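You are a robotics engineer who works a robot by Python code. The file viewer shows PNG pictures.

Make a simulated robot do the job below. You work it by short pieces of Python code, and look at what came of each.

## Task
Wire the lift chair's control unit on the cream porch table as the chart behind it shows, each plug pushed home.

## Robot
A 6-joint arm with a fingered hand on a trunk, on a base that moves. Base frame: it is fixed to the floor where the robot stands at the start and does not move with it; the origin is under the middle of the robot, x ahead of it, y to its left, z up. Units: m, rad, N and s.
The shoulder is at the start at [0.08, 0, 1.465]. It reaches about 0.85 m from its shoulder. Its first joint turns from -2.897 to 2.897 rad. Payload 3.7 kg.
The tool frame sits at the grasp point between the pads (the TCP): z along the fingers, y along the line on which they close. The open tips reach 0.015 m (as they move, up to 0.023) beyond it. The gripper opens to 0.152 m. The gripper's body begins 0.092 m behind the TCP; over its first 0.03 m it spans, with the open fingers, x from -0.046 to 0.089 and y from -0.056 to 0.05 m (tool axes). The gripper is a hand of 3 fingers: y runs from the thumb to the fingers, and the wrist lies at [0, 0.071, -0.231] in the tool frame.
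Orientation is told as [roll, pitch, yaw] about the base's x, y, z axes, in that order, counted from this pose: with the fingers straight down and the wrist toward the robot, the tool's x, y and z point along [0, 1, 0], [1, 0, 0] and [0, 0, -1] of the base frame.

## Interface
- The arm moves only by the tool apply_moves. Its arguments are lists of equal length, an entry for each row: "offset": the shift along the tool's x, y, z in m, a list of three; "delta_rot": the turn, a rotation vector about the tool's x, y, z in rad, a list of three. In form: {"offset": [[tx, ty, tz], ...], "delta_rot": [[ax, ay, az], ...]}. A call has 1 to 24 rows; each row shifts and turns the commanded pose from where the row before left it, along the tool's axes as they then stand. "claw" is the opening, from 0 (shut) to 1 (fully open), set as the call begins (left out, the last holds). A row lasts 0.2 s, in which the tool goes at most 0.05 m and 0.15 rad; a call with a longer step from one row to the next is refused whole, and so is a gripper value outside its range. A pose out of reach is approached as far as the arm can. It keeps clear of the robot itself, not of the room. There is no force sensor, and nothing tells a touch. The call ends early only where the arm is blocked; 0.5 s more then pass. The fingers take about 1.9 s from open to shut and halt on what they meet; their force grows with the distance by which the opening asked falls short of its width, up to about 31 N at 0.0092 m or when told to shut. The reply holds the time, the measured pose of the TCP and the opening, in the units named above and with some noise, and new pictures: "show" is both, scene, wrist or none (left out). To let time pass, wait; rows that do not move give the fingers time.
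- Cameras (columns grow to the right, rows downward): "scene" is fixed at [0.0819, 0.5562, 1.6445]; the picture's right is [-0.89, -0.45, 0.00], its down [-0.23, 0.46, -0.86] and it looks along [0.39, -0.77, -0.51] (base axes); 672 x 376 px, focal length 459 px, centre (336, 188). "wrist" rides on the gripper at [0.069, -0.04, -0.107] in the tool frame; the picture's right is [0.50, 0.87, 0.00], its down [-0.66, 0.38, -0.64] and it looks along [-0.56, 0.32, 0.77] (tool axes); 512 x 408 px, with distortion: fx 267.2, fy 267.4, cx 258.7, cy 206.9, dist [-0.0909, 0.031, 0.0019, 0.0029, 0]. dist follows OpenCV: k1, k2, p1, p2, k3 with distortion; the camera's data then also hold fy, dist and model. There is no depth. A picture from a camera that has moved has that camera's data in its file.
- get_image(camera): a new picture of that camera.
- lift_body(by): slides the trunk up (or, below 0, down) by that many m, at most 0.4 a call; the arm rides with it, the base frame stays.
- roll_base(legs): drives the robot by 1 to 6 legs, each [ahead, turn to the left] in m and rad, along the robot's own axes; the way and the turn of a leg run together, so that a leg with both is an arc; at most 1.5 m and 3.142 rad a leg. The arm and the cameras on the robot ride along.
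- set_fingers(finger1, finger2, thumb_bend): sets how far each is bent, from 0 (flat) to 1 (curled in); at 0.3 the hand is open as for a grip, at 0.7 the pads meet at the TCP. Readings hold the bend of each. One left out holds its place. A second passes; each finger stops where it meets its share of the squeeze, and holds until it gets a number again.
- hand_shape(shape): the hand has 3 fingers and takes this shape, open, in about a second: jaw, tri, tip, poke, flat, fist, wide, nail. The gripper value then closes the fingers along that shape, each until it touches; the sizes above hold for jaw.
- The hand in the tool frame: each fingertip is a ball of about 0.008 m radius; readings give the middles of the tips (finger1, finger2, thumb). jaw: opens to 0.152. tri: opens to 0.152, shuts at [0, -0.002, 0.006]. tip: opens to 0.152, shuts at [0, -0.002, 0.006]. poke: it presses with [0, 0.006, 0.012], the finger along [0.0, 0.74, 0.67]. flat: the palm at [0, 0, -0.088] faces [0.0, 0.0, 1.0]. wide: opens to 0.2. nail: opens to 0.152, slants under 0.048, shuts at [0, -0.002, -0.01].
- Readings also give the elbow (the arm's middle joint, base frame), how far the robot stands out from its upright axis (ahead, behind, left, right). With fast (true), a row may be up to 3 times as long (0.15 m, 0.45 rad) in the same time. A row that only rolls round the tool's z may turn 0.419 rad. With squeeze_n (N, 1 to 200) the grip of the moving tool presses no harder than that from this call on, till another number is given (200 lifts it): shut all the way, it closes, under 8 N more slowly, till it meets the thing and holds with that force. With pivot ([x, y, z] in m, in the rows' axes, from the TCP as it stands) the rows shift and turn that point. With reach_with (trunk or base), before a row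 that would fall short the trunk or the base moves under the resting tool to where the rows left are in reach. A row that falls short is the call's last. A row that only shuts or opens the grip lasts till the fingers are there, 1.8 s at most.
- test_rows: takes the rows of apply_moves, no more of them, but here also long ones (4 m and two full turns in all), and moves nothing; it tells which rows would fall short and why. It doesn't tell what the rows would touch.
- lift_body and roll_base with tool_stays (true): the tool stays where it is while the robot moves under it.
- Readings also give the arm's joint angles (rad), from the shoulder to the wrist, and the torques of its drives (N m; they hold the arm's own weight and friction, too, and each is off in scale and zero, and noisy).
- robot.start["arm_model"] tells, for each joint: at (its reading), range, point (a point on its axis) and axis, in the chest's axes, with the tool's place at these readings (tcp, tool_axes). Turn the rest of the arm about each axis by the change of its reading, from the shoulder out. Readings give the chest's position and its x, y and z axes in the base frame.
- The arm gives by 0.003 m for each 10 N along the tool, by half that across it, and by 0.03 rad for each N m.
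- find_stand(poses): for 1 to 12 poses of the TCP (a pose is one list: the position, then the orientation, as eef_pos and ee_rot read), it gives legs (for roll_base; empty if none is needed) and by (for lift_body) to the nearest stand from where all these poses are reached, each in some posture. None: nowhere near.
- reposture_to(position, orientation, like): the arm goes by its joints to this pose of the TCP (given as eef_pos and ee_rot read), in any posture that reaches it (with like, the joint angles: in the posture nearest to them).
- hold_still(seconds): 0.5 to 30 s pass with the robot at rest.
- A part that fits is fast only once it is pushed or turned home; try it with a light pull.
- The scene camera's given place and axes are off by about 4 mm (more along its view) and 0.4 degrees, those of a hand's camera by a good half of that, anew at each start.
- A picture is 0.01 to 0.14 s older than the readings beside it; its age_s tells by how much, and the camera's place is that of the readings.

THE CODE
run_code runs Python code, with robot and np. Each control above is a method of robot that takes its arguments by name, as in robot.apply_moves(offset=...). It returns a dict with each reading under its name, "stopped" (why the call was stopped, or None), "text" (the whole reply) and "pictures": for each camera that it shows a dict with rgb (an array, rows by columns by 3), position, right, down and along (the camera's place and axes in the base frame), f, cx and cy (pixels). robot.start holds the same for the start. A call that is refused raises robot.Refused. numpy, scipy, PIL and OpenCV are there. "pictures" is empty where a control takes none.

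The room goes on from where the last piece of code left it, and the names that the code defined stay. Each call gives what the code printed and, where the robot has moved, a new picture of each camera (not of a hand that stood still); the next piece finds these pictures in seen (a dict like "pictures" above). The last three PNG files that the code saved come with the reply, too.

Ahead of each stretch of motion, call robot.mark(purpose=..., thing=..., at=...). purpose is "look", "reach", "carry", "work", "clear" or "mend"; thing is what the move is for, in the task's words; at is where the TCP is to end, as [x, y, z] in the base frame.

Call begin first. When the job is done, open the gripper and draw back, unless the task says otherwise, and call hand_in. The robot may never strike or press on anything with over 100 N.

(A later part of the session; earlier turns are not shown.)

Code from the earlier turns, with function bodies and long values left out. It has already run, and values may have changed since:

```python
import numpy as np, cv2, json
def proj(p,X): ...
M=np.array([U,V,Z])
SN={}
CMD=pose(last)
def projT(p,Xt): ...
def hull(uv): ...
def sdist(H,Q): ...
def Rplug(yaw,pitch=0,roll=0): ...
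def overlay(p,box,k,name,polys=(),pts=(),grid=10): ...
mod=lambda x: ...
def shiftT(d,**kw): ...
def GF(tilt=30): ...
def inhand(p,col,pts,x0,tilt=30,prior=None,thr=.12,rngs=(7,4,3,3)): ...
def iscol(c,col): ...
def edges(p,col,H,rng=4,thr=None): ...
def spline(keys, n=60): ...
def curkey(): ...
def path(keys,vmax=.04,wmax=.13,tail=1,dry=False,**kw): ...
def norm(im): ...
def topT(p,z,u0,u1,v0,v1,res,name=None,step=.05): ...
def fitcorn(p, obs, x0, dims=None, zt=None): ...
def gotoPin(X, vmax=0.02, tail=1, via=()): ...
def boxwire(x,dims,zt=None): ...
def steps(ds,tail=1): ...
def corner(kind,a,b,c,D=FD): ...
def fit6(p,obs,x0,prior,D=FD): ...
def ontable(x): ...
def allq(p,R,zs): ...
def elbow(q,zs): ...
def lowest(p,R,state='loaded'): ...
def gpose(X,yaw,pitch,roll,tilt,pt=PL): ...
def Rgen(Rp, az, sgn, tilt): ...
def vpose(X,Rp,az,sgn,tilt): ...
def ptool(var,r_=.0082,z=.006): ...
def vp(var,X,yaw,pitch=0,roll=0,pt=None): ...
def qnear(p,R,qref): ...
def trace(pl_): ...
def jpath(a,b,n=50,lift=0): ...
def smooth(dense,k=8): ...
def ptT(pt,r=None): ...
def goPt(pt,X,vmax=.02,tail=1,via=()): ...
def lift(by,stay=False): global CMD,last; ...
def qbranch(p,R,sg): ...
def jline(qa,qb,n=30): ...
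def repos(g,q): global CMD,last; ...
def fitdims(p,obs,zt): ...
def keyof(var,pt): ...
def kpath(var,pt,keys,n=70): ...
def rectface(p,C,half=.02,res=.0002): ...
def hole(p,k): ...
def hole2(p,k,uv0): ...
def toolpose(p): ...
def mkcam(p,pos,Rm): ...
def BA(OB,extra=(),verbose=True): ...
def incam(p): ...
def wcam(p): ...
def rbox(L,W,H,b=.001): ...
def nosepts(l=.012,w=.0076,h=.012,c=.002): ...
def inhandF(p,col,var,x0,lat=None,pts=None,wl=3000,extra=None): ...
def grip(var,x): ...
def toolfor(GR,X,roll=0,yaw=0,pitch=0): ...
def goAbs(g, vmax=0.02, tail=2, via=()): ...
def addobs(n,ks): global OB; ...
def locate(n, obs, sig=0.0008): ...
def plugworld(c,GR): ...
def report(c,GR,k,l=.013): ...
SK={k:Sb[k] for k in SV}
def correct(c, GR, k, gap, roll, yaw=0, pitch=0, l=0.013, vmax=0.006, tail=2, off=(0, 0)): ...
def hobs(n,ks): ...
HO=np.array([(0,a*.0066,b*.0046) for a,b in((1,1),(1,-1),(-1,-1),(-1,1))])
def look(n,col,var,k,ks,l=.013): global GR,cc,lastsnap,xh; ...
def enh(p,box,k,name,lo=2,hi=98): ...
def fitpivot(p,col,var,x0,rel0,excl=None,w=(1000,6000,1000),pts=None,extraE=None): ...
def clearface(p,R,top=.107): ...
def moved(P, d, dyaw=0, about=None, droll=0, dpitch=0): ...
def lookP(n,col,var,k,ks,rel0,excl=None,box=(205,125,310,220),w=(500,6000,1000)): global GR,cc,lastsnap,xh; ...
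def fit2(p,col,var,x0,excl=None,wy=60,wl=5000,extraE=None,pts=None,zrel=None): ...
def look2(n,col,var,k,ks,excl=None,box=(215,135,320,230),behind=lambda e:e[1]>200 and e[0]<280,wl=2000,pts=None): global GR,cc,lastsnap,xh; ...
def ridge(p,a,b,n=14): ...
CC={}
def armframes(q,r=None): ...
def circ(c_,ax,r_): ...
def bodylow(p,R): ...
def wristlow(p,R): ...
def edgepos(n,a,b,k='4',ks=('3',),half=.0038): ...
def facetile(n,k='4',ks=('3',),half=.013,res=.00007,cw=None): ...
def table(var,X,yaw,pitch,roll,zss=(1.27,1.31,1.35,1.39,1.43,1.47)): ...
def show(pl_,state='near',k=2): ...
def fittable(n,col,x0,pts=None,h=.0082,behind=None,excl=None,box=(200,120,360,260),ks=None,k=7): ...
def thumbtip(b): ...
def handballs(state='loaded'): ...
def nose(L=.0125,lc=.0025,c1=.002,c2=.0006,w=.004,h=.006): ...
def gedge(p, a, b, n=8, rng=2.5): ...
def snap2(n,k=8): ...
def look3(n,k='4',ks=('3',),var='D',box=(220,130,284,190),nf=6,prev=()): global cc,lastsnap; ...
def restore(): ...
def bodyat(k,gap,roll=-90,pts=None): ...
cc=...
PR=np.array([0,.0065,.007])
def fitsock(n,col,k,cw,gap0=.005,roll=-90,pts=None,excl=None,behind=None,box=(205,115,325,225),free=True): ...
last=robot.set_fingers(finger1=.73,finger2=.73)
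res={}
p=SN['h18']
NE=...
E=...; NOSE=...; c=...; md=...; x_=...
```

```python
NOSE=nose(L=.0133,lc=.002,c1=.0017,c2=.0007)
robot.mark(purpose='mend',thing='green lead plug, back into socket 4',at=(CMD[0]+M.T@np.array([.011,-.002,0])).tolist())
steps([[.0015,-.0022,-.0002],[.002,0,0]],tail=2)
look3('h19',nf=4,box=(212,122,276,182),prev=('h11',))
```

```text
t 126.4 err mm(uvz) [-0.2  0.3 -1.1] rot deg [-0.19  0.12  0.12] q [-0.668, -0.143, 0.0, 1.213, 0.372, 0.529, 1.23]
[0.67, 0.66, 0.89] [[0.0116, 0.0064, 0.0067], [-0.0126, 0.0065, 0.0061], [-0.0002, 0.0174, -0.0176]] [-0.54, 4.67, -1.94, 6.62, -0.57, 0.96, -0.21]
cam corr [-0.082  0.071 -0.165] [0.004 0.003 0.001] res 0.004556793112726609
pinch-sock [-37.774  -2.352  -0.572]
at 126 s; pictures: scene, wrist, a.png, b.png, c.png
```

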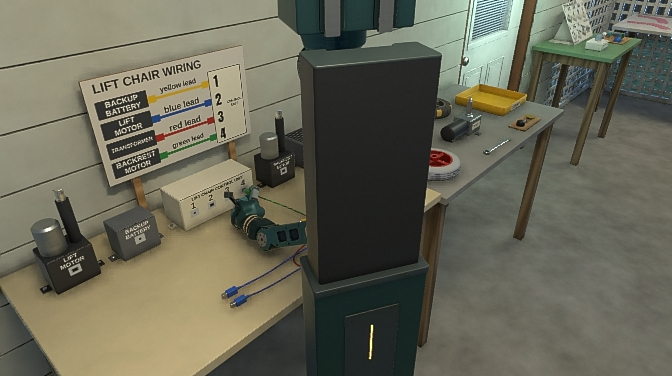

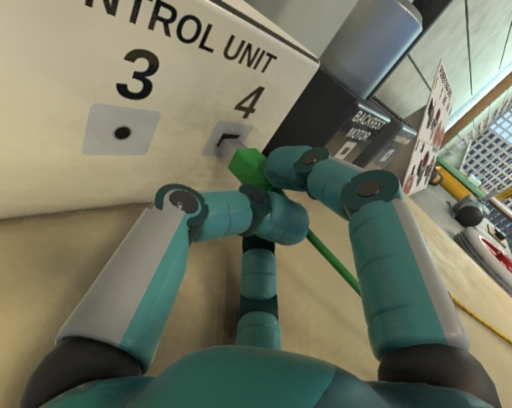

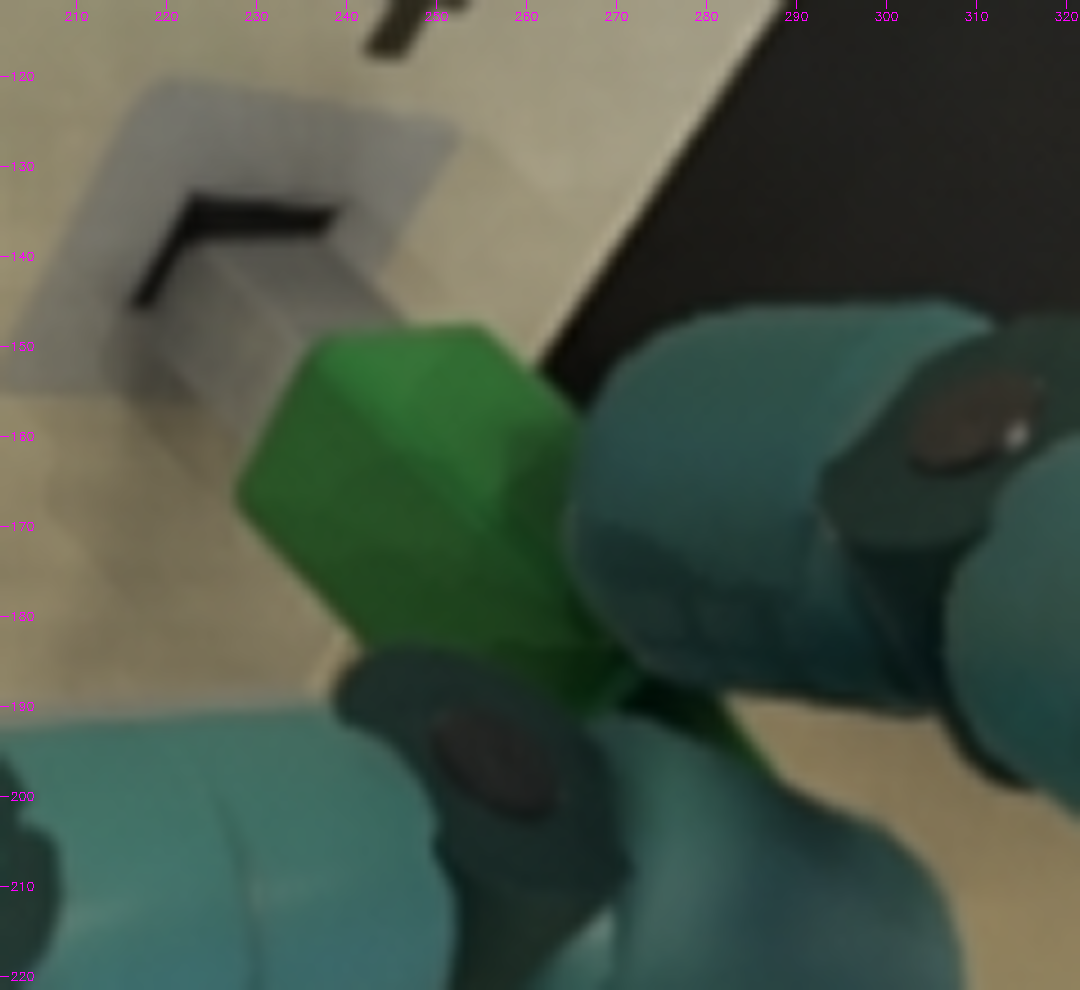

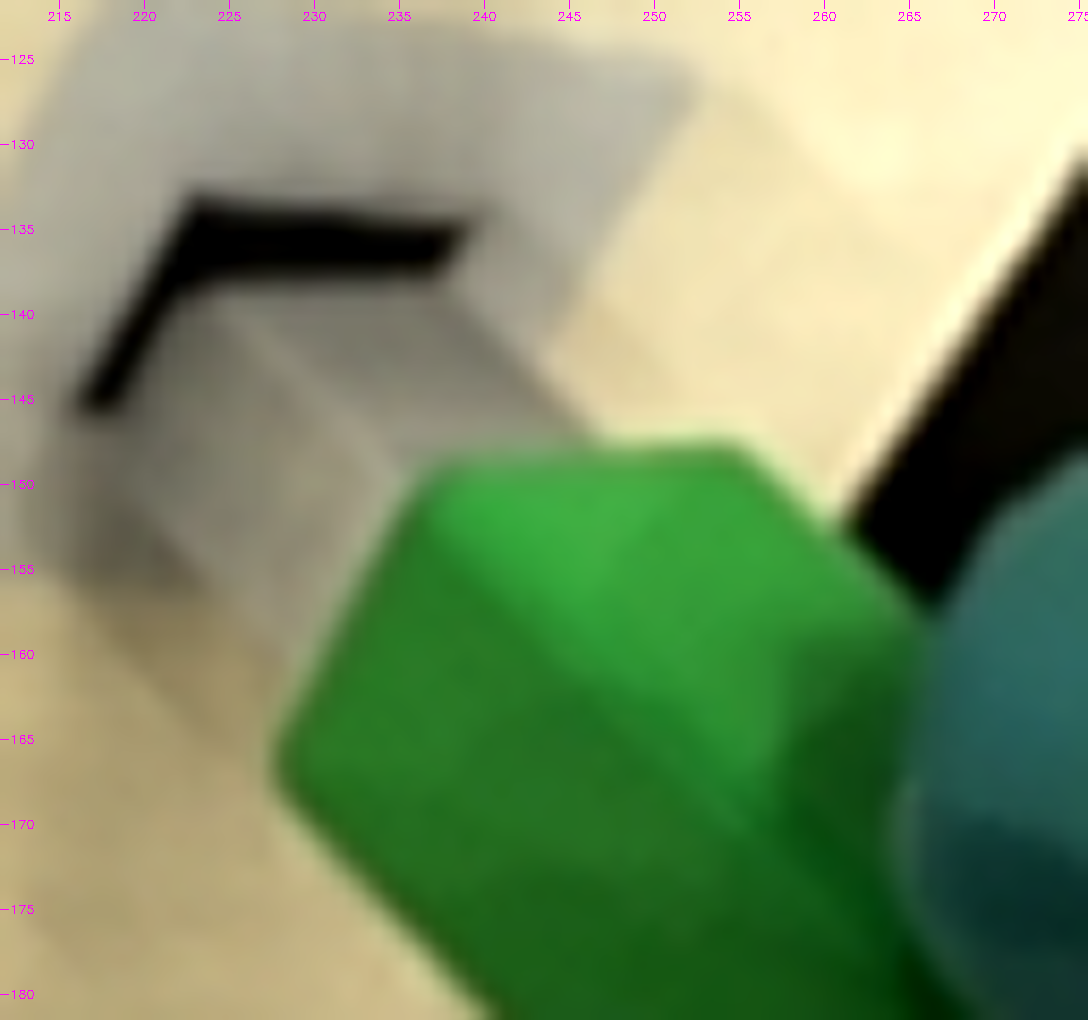

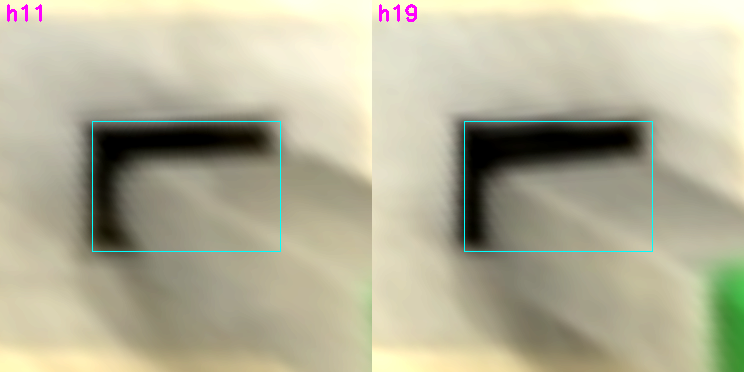

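```python
steps([[.0005,0,.0009],[.002,0,0],[.002,.0005,0],[.002,.001,0],[.0015,.0005,0]],tail=1)
look3('h20',nf=3,box=(220,130,284,190),prev=('h17',))
```

```text
t 127.8 err mm(uvz) [-2.2  0.6 -1. ] rot deg [-0.19  0.12  0.  ] q [-0.679, -0.126, 0.0, 1.199, 0.396, 0.527, 1.208]
[0.67, 0.66, 0.89] [[0.0116, 0.0064, 0.0067], [-0.0126, 0.0065, 0.0061], [-0.0002, 0.0174, -0.0176]] [-1.36, 6.85, -1.94, 6.9, -0.77, 0.73, -0.19]
cam corr [ 0.07   0.29  -0.126] [ 0.005 -0.     0.006] res 0.007686039211364459
pinch-sock [-32.038  -0.11    0.642]
at 128 s; pictures: scene, wrist, a.png, b.png, c.png
```

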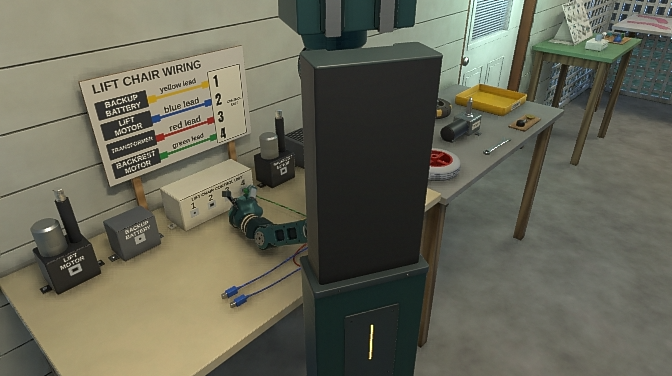

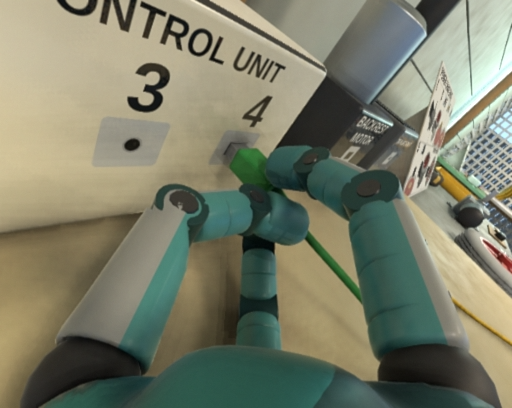

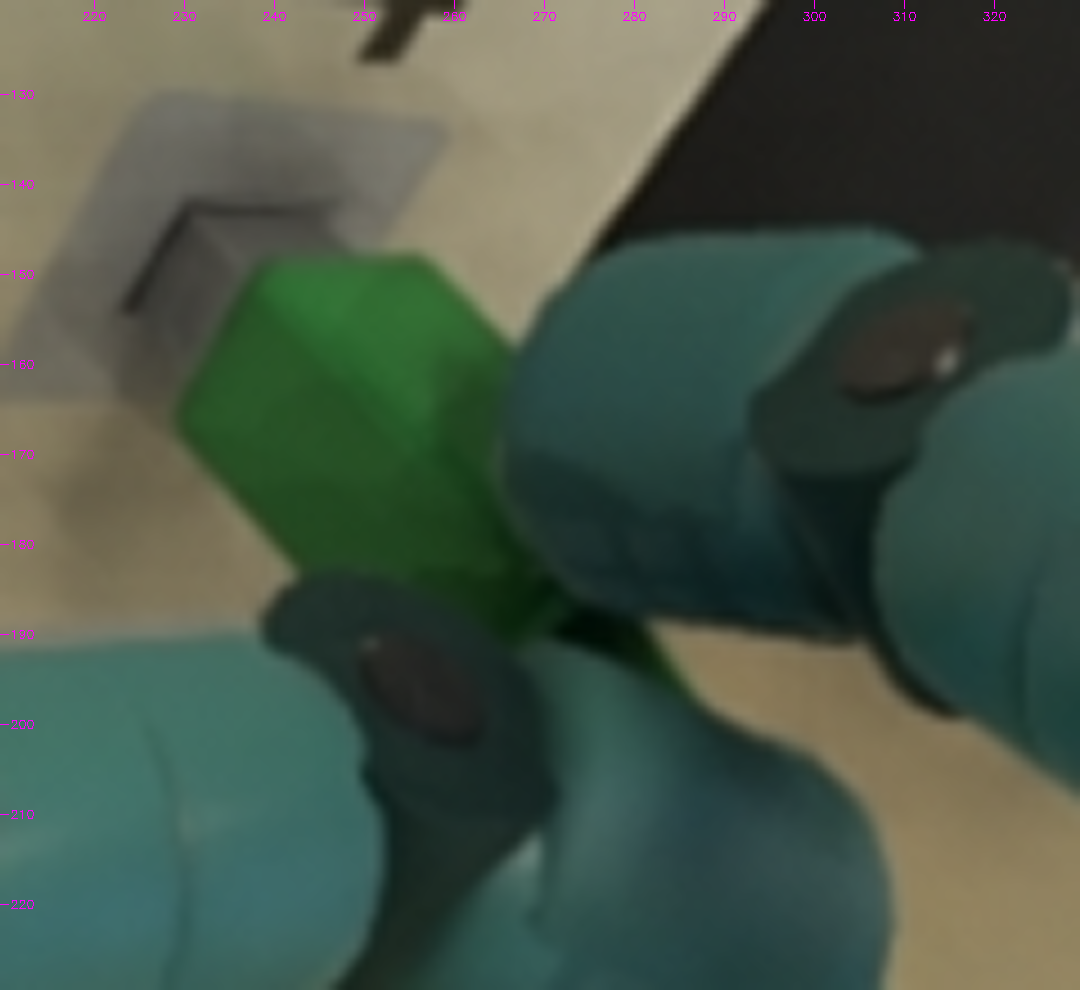

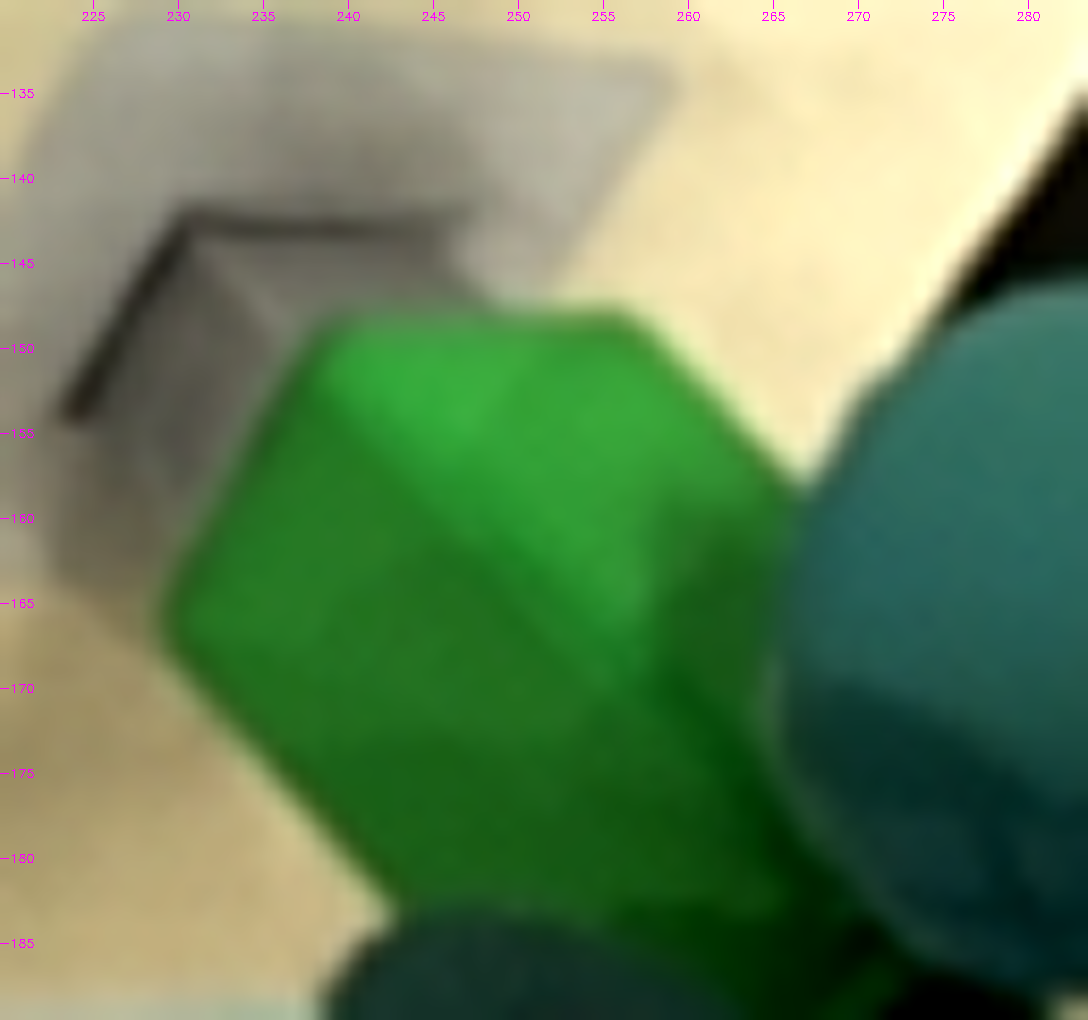

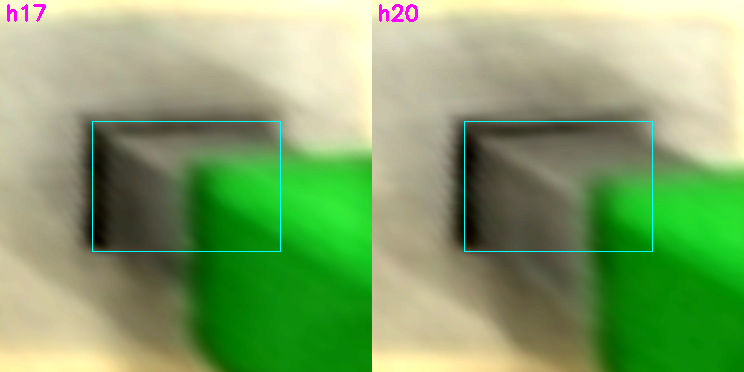

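```python
robot.mark(purpose='reach',thing='rear of the green lead plug in socket 4',at=(CMD[0]+M.T@np.array([-.0125,-.0015,0])).tolist())
last=robot.set_fingers(finger1=.63,finger2=.63);print(last['t'],last['bend'],last['fingertips'])
steps([[-.006,0,0],[-.0065,-.0015,0]],tail=1)
look3('h21',nf=2,box=(210,120,274,180))
xs,rear,Rps=fitsock('h21','g','4',cc,gap0=.007,behind=lambda e:e[1]<160 and e[0]<272,excl=lambda e:e[0]>254 and e[1]>170)
print((plugworld(cc,(PR,np.eye(3)))[0]-SK['4'])*1e3,(rear+Rps@[-.0085,0,0])*1e3)
```

```text
129.0 [0.63, 0.64, 0.89] [[0.0175, 0.0111, 0.0067], [-0.016, 0.0093, 0.0087], [-0.0004, 0.0164, -0.0165]]
t 130.1 err mm(uvz) [0.5 0.2 2.6] rot deg [-0.23  0.16  0.06] q [-0.677, -0.161, 0.0, 1.25, 0.401, 0.511, 1.201]
[0.63, 0.62, 0.85] [[0.0172, 0.0104, 0.0066], [-0.0195, 0.0112, 0.0084], [0.0005, 0.0157, -0.0162]] [-0.69, 2.2, -1.93, 4.28, -0.12, 0.3, 0.27]
cam corr [1.099 1.349 0.53 ] [ 0.007 -0.029  0.037] res 0.03493707244615507
pinch-sock [-43.297  -5.044   4.59 ]
gap mm 7.1 ypr [ 6.9 -3.3 -0.9] off [-0.1  0.1] 81 0.1 rear [-33.8  -4.1   2.1]
[-40.821  -1.47    5.665] [-42.195  -5.135   2.62 ]
at 130 s; pictures: scene, wrist, b.png, c.png, a.png
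```

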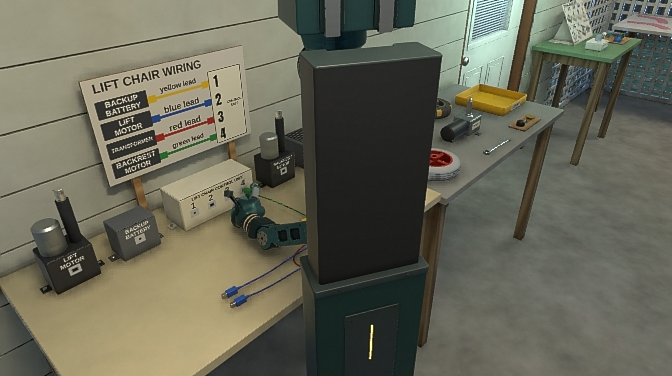

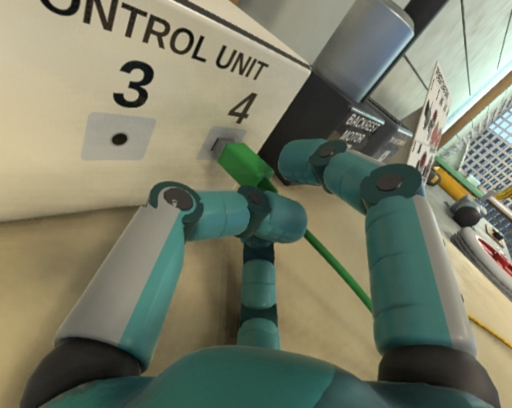

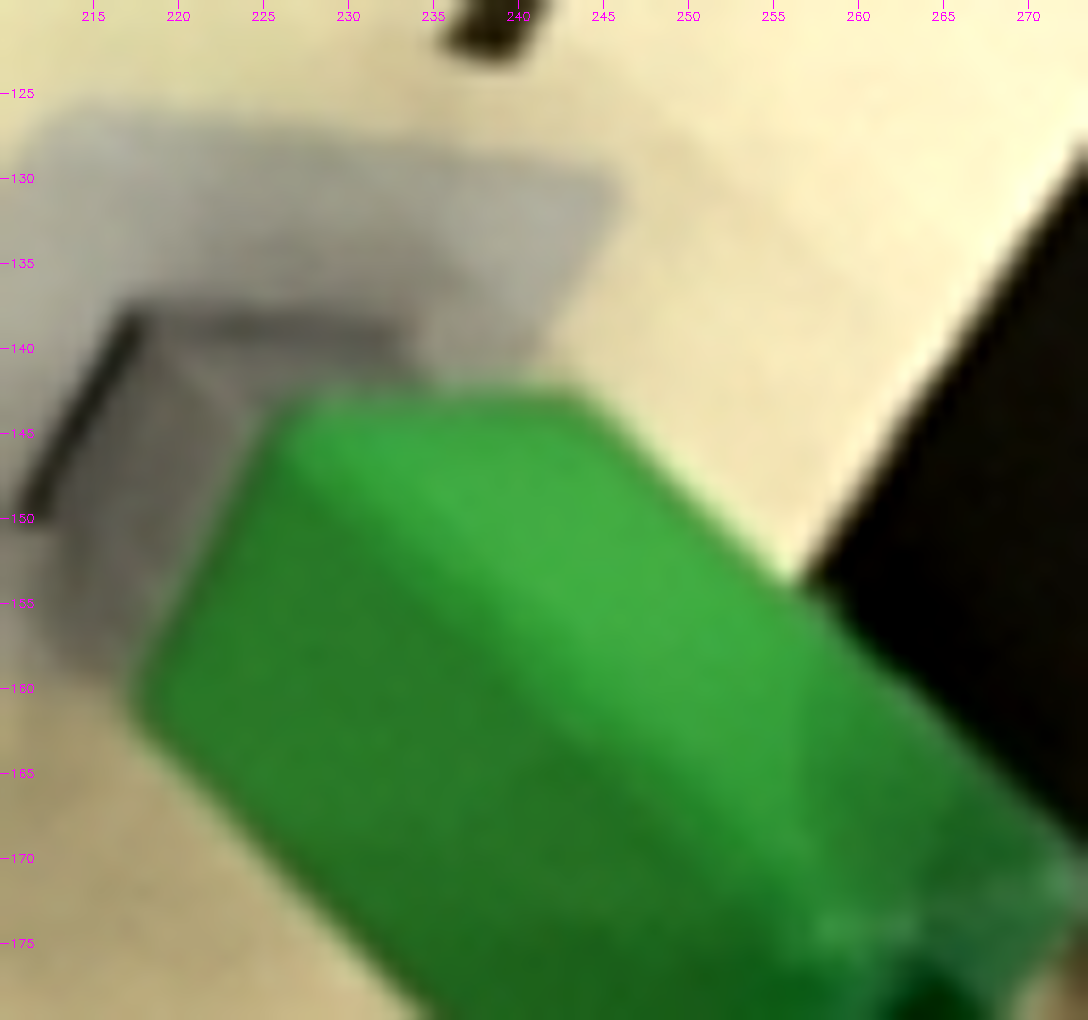

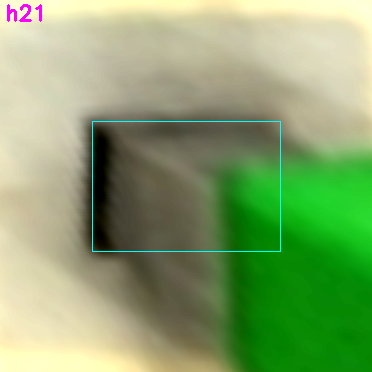

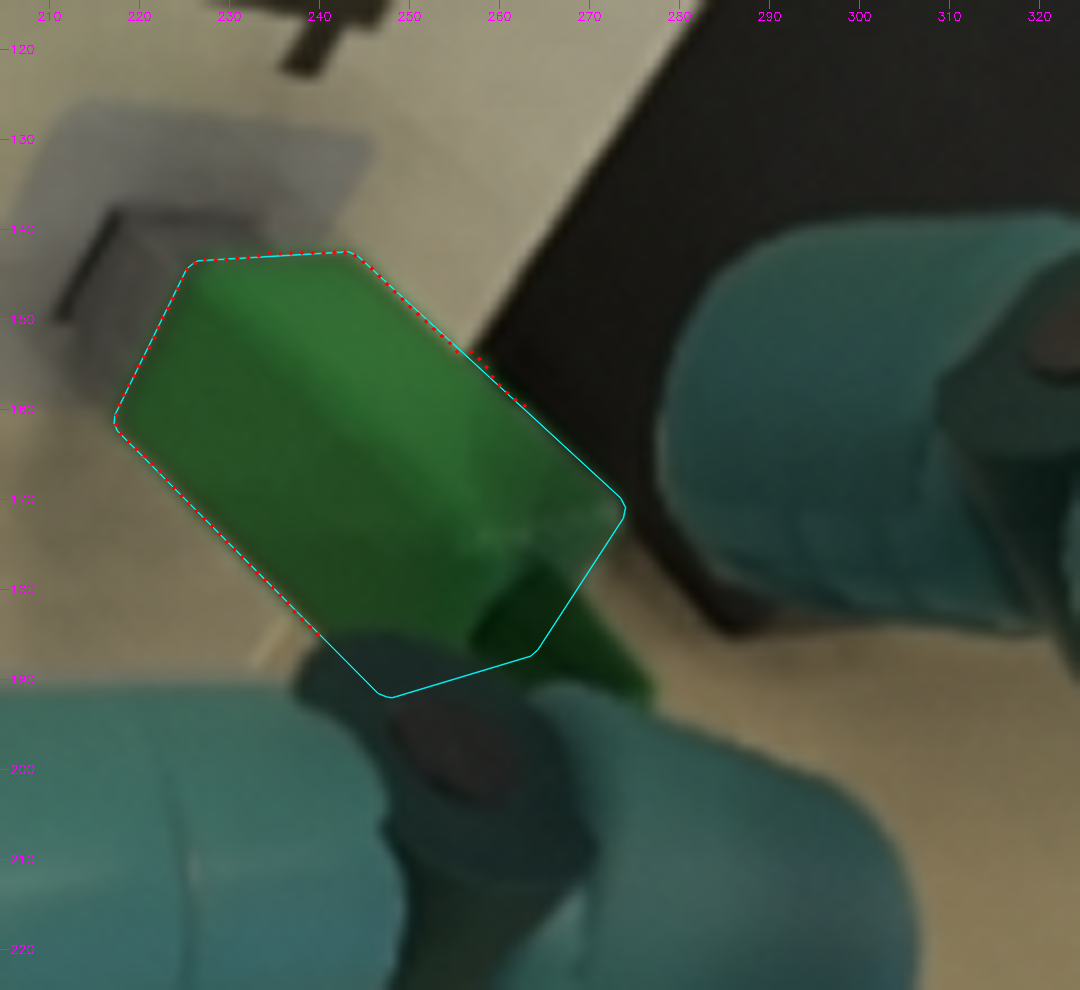

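```python
steps([[0,-.0028,.0012]],tail=0)
last=robot.set_fingers(finger1=.74,finger2=.74);print(last['t'],last['bend'],last['fingertips'])
look3('h22',nf=3,box=(205,120,269,180))
for t in last['fingertips']: print((plugworld(cc,(np.array(t),np.eye(3)))[0]-SK['4'])*1e3)
xs,rear,Rps=fitsock('h22','g','4',cc,gap0=.007,behind=lambda e:e[1]<158 and e[0]<262,excl=lambda e:e[0]>250 and e[1]>165)
```

```text
t 130.8 err mm(uvz) [0.1 0.3 1.7] rot deg [-0.22 -0.    0.06] q [-0.661, -0.164, 0.0, 1.248, 0.367, 0.513, 1.232]
131.9 [0.72, 0.67, 0.88] [[0.0033, 0.0024, 0.0033], [-0.0126, 0.0076, 0.0074], [-0.0001, 0.0166, -0.0189]]
[0.72, 0.67, 0.88] [[0.0033, 0.0024, 0.0033], [-0.0126, 0.0076, 0.0074], [-0.0001, 0.0166, -0.0189]] [-1.21, 5.25, -1.87, 6.18, -0.6, 0.6, -0.11]
cam corr [-0.073  0.185 -0.227] [0.006 0.004 0.003] res 0.005939555356832216
pinch-sock [-44.926  -2.734  -1.481]
[-44.726   0.709   6.41 ]
[-45.125  -6.177  -9.372]
[-70.774   4.694   2.994]
gap mm 7.2 ypr [ 6.8 -0.9 -1.4] off [ 0. -0.] 93 0.11 rear [-33.9  -4.    0.5]
at 132 s; pictures: scene, wrist, b.png, c.png, a.png
```

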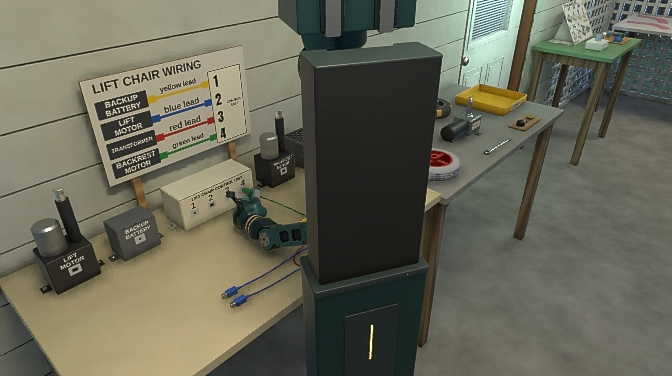

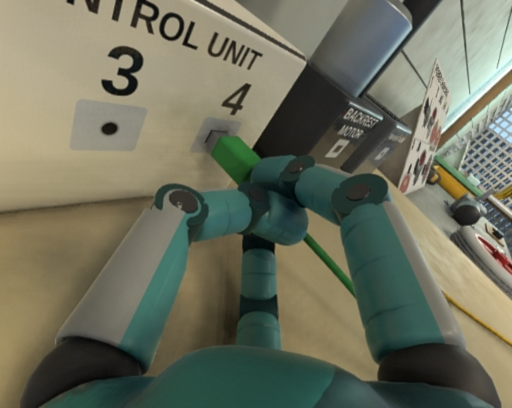

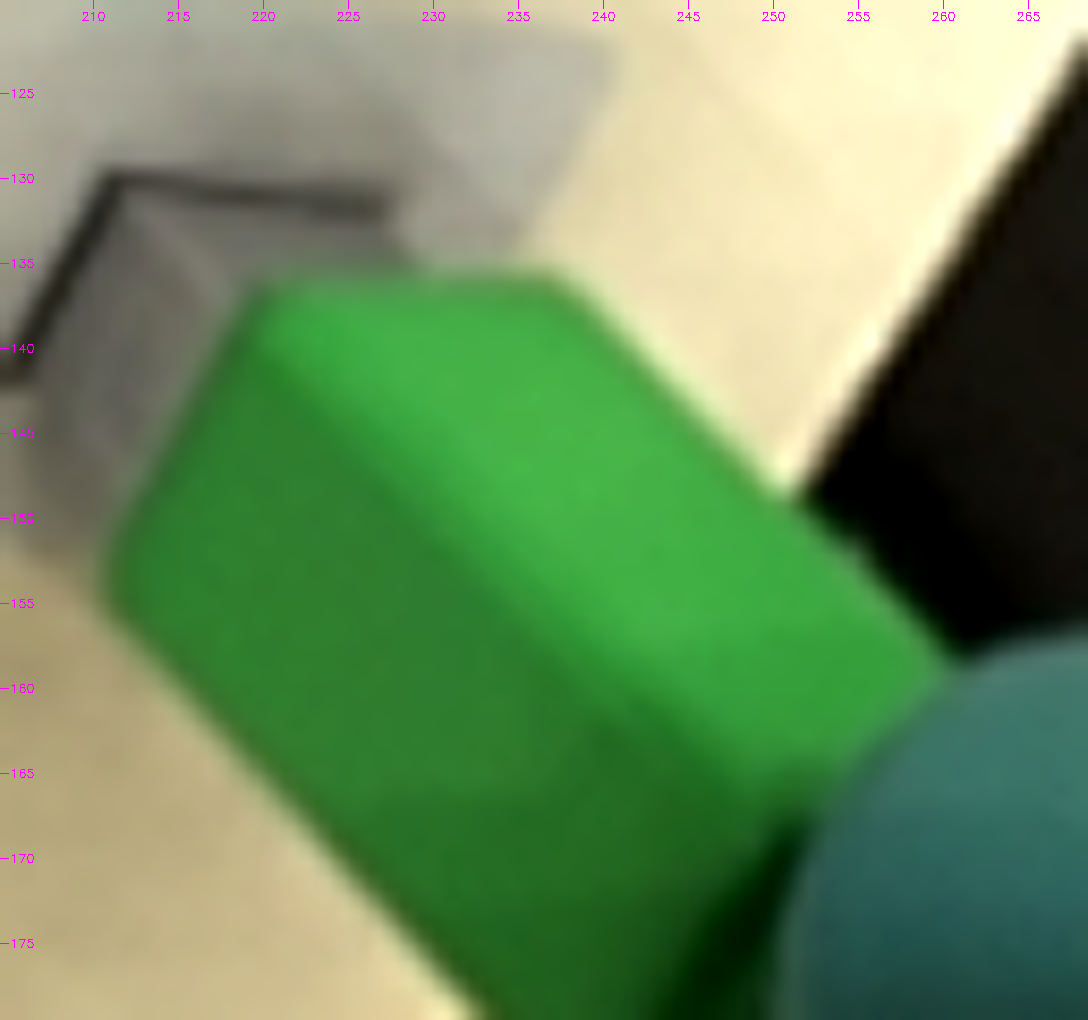

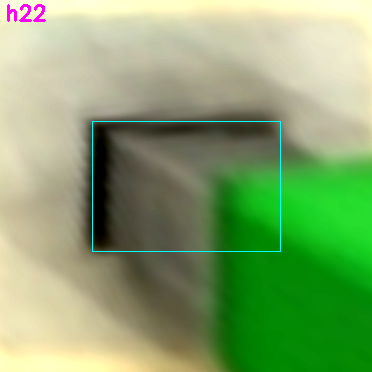

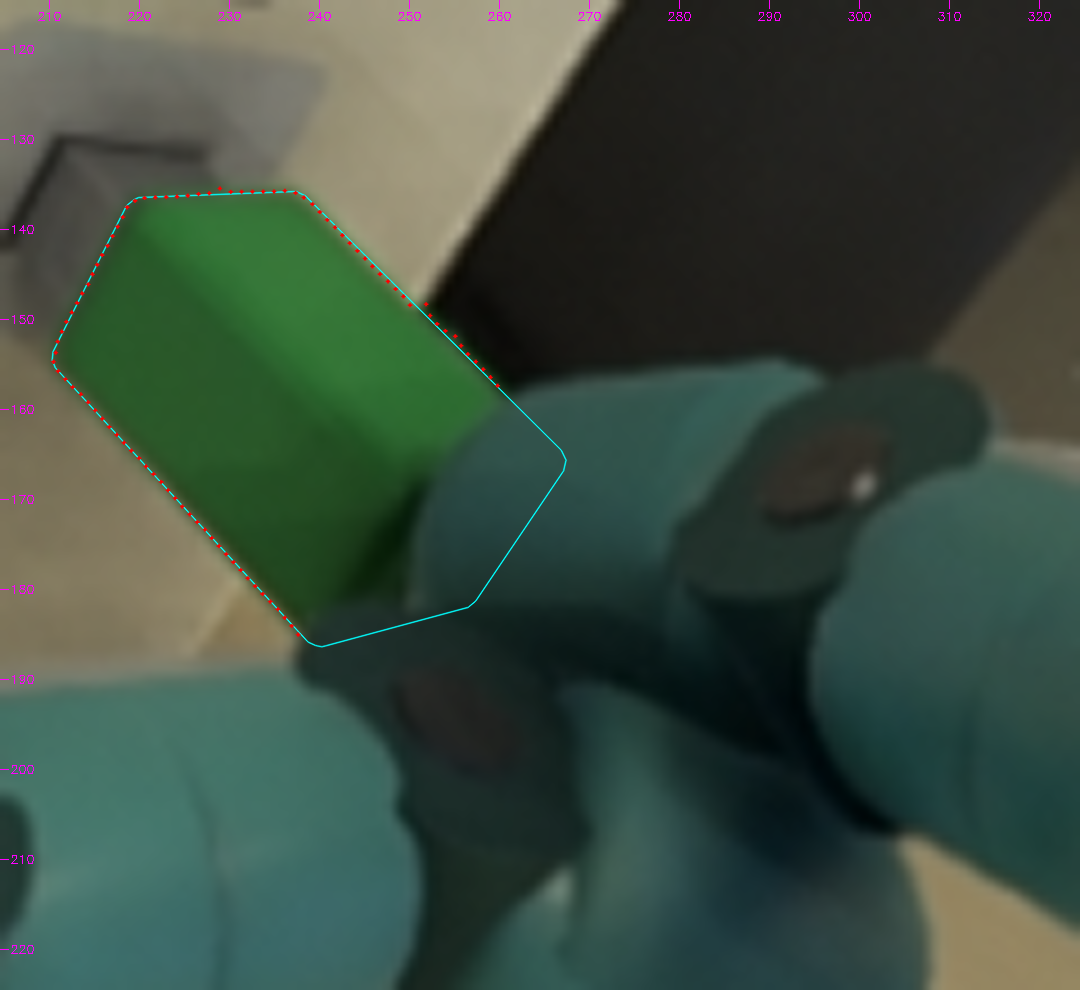

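```python
robot.mark(purpose='work',thing='green lead plug, pressed home in socket 4',at=(CMD[0]+M.T@np.array([.014,.003,0])).tolist())
steps([[.002,0,.001],[.003,.001,0],[.003,.001,-.0005],[.003,.001,-.0005],[.003,0,0]],tail=1)
look3('h23',nf=2,box=(215,125,279,185))
for t in last['fingertips']: print((plugworld(cc,(np.array(t),np.eye(3)))[0]-SK['4'])*1e3)
xs,rear,Rps=fitsock('h23','g','4',cc,gap0=.004,behind=lambda e:e[1]<158 and e[0]<262,excl=lambda e:e[0]>250 and e[1]>165)
```

```text
t 133.5 err mm(uvz) [-7.5 -0.5 -0.3] rot deg [-0.26 -0.04 -0.17] q [-0.675, -0.133, 0.0, 1.21, 0.398, 0.525, 1.206]
[0.72, 0.67, 0.89] [[0.0045, 0.0025, 0.002], [-0.0126, 0.0076, 0.0074], [0.0002, 0.0169, -0.0204]] [-0.56, 10.53, -1.91, 7.12, -0.91, 0.02, 0.1]
cam corr [0.326 0.4   0.139] [ 0.002 -0.008  0.011] res 0.010277031009621851
pinch-sock [-36.935   1.133  -1.134]
[-37.242   4.981   7.351]
[-36.627  -2.715  -9.619]
[-63.554   9.047   3.02 ]
gap mm 0.2 ypr [ 3.2 -0.4 -2.1] off [-0.  -0.1] 89 0.11 rear [-27.2  -1.5   0.1]
at 134 s; pictures: scene, wrist, b.png, c.png, a.png
```

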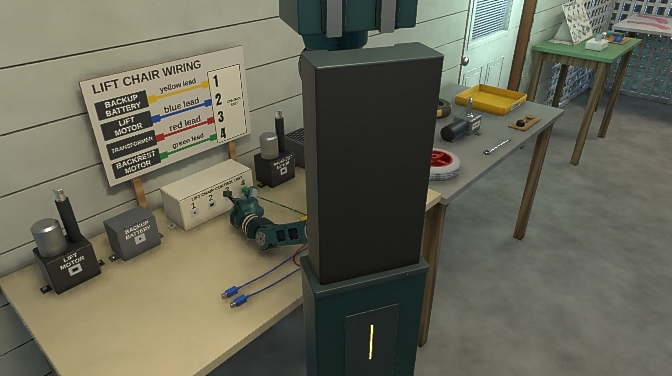

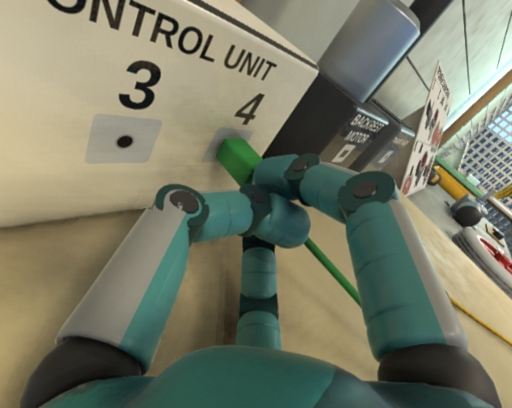

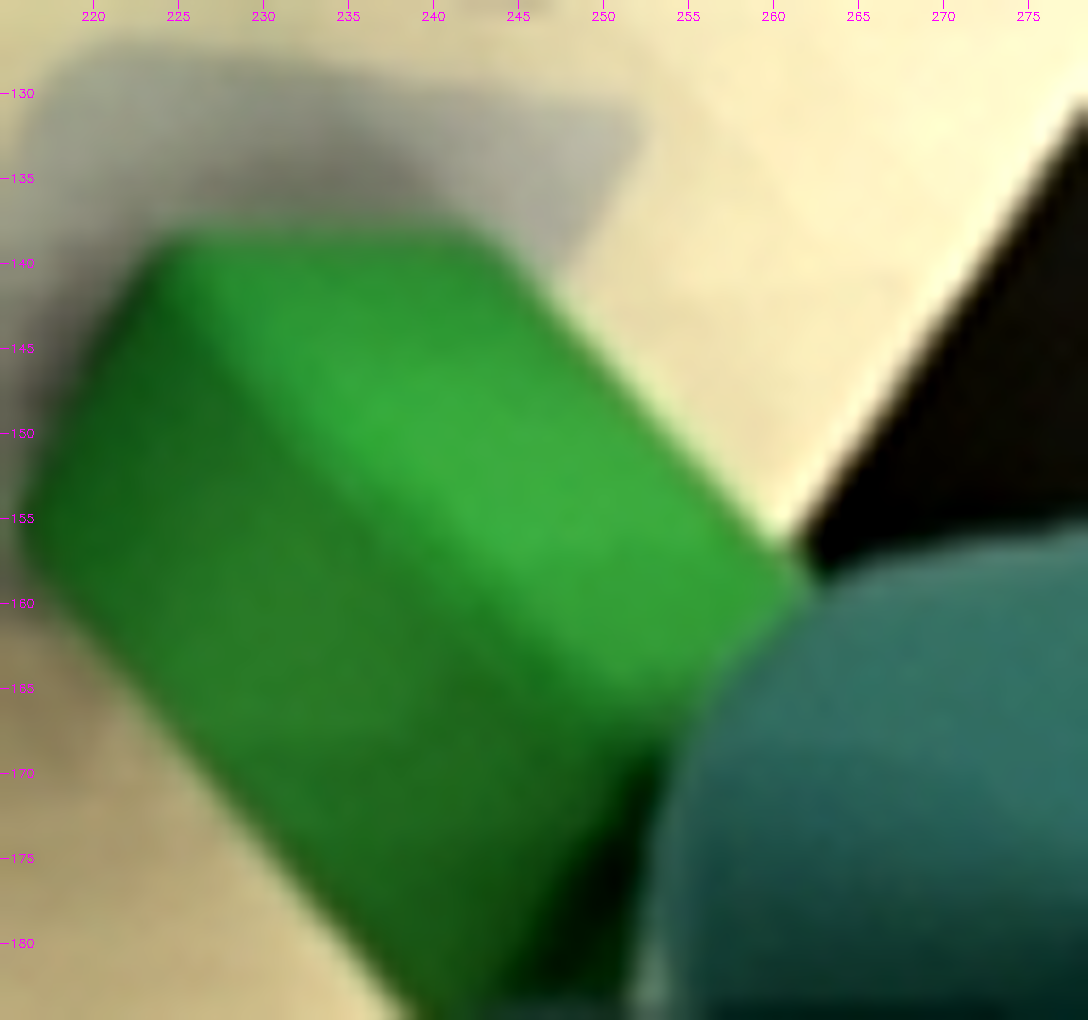

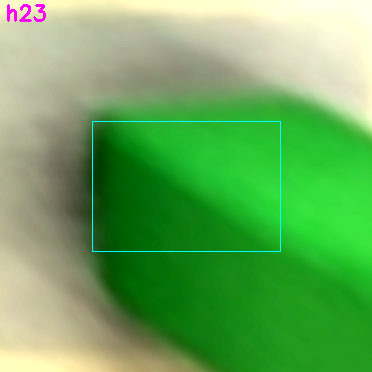

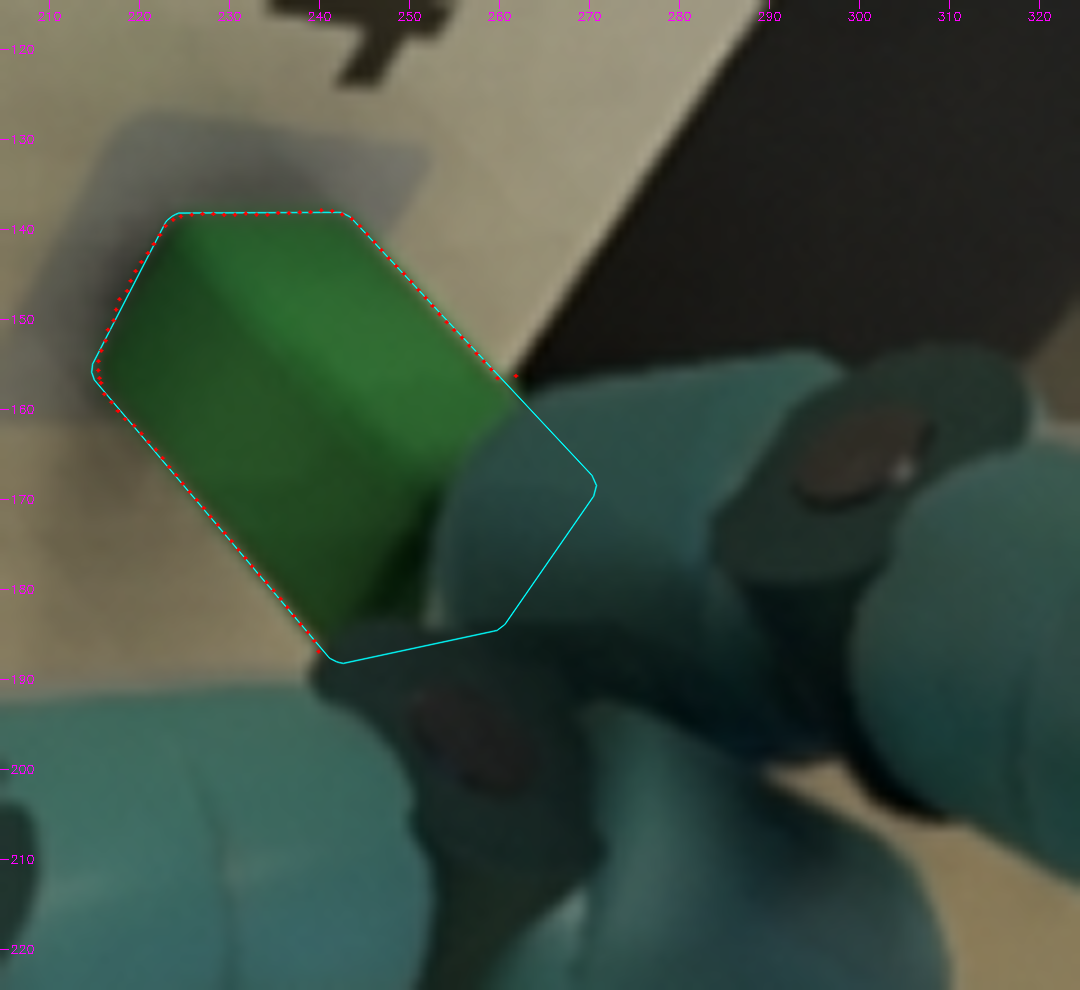

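```python
steps([[.003,0,0]],tail=1)
look3('h24',nf=2,box=(215,125,279,185))
xs,rear,Rps=fitsock('h24','g','4',cc,gap0=.0,behind=lambda e:e[1]<158 and e[0]<262,excl=lambda e:e[0]>250 and e[1]>165)
robot.mark(purpose='work',thing='green lead plug in socket 4, light pull',at=(CMD[0]+M.T@np.array([-.0135,0,0])).tolist())
steps([[-.005,0,0],[-.0045,-.001,0],[-.002,0,0],[-.002,0,0]],tail=1)
look3('h25',nf=2,box=(215,125,279,185))
xs,rear,Rps=fitsock('h25','g','4',cc,gap0=.0,behind=lambda e:e[1]<158 and e[0]<262,excl=lambda e:e[0]>250 and e[1]>165)
```

```text
t 134.0 err mm(uvz) [-10.6  -0.4  -0.3] rot deg [-0.33 -0.21 -0.22] q [-0.675, -0.129, 0.0, 1.203, 0.396, 0.527, 1.208]
[0.72, 0.67, 0.87] [[0.0045, 0.0025, 0.002], [-0.0126, 0.0076, 0.0074], [0.0002, 0.0169, -0.0204]] [-0.97, 12.59, -1.93, 7.61, -1.09, -0.25, 0.12]
cam corr [0.238 0.4   0.023] [ 0.004 -0.005  0.01 ] res 0.010411353677767465
pinch-sock [-36.988   1.202  -1.258]
gap mm 0.2 ypr [ 3.6 -0.  -1.9] off [ 0.  -0.1] 88 0.09 rear [-27.2  -1.7  -0.1]
t 135.1 err mm(uvz) [ 1.3  1.7 -0.8] rot deg [-0.21 -0.08  0.18] q [-0.675, -0.148, 0.0, 1.227, 0.389, 0.524, 1.213]
[0.72, 0.67, 0.88] [[0.0051, 0.0034, 0.0025], [-0.0115, 0.0074, 0.0086], [0.0002, 0.0169, -0.0204]] [-0.32, 2.62, -1.87, 5.65, -0.09, 0.67, -0.03]
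cam corr [ 0.019  0.421 -0.278] [0.01  0.002 0.008] res 0.011424296914213983
pinch-sock [-37.503   0.422  -0.603]
gap mm 0.1 ypr [ 2.9 -0.3 -1.8] off [ 0.  -0.2] 91 0.09 rear [-27.1  -1.3  -0. ]
at 135 s; pictures: scene, wrist, b.png, c.png, a.png
```

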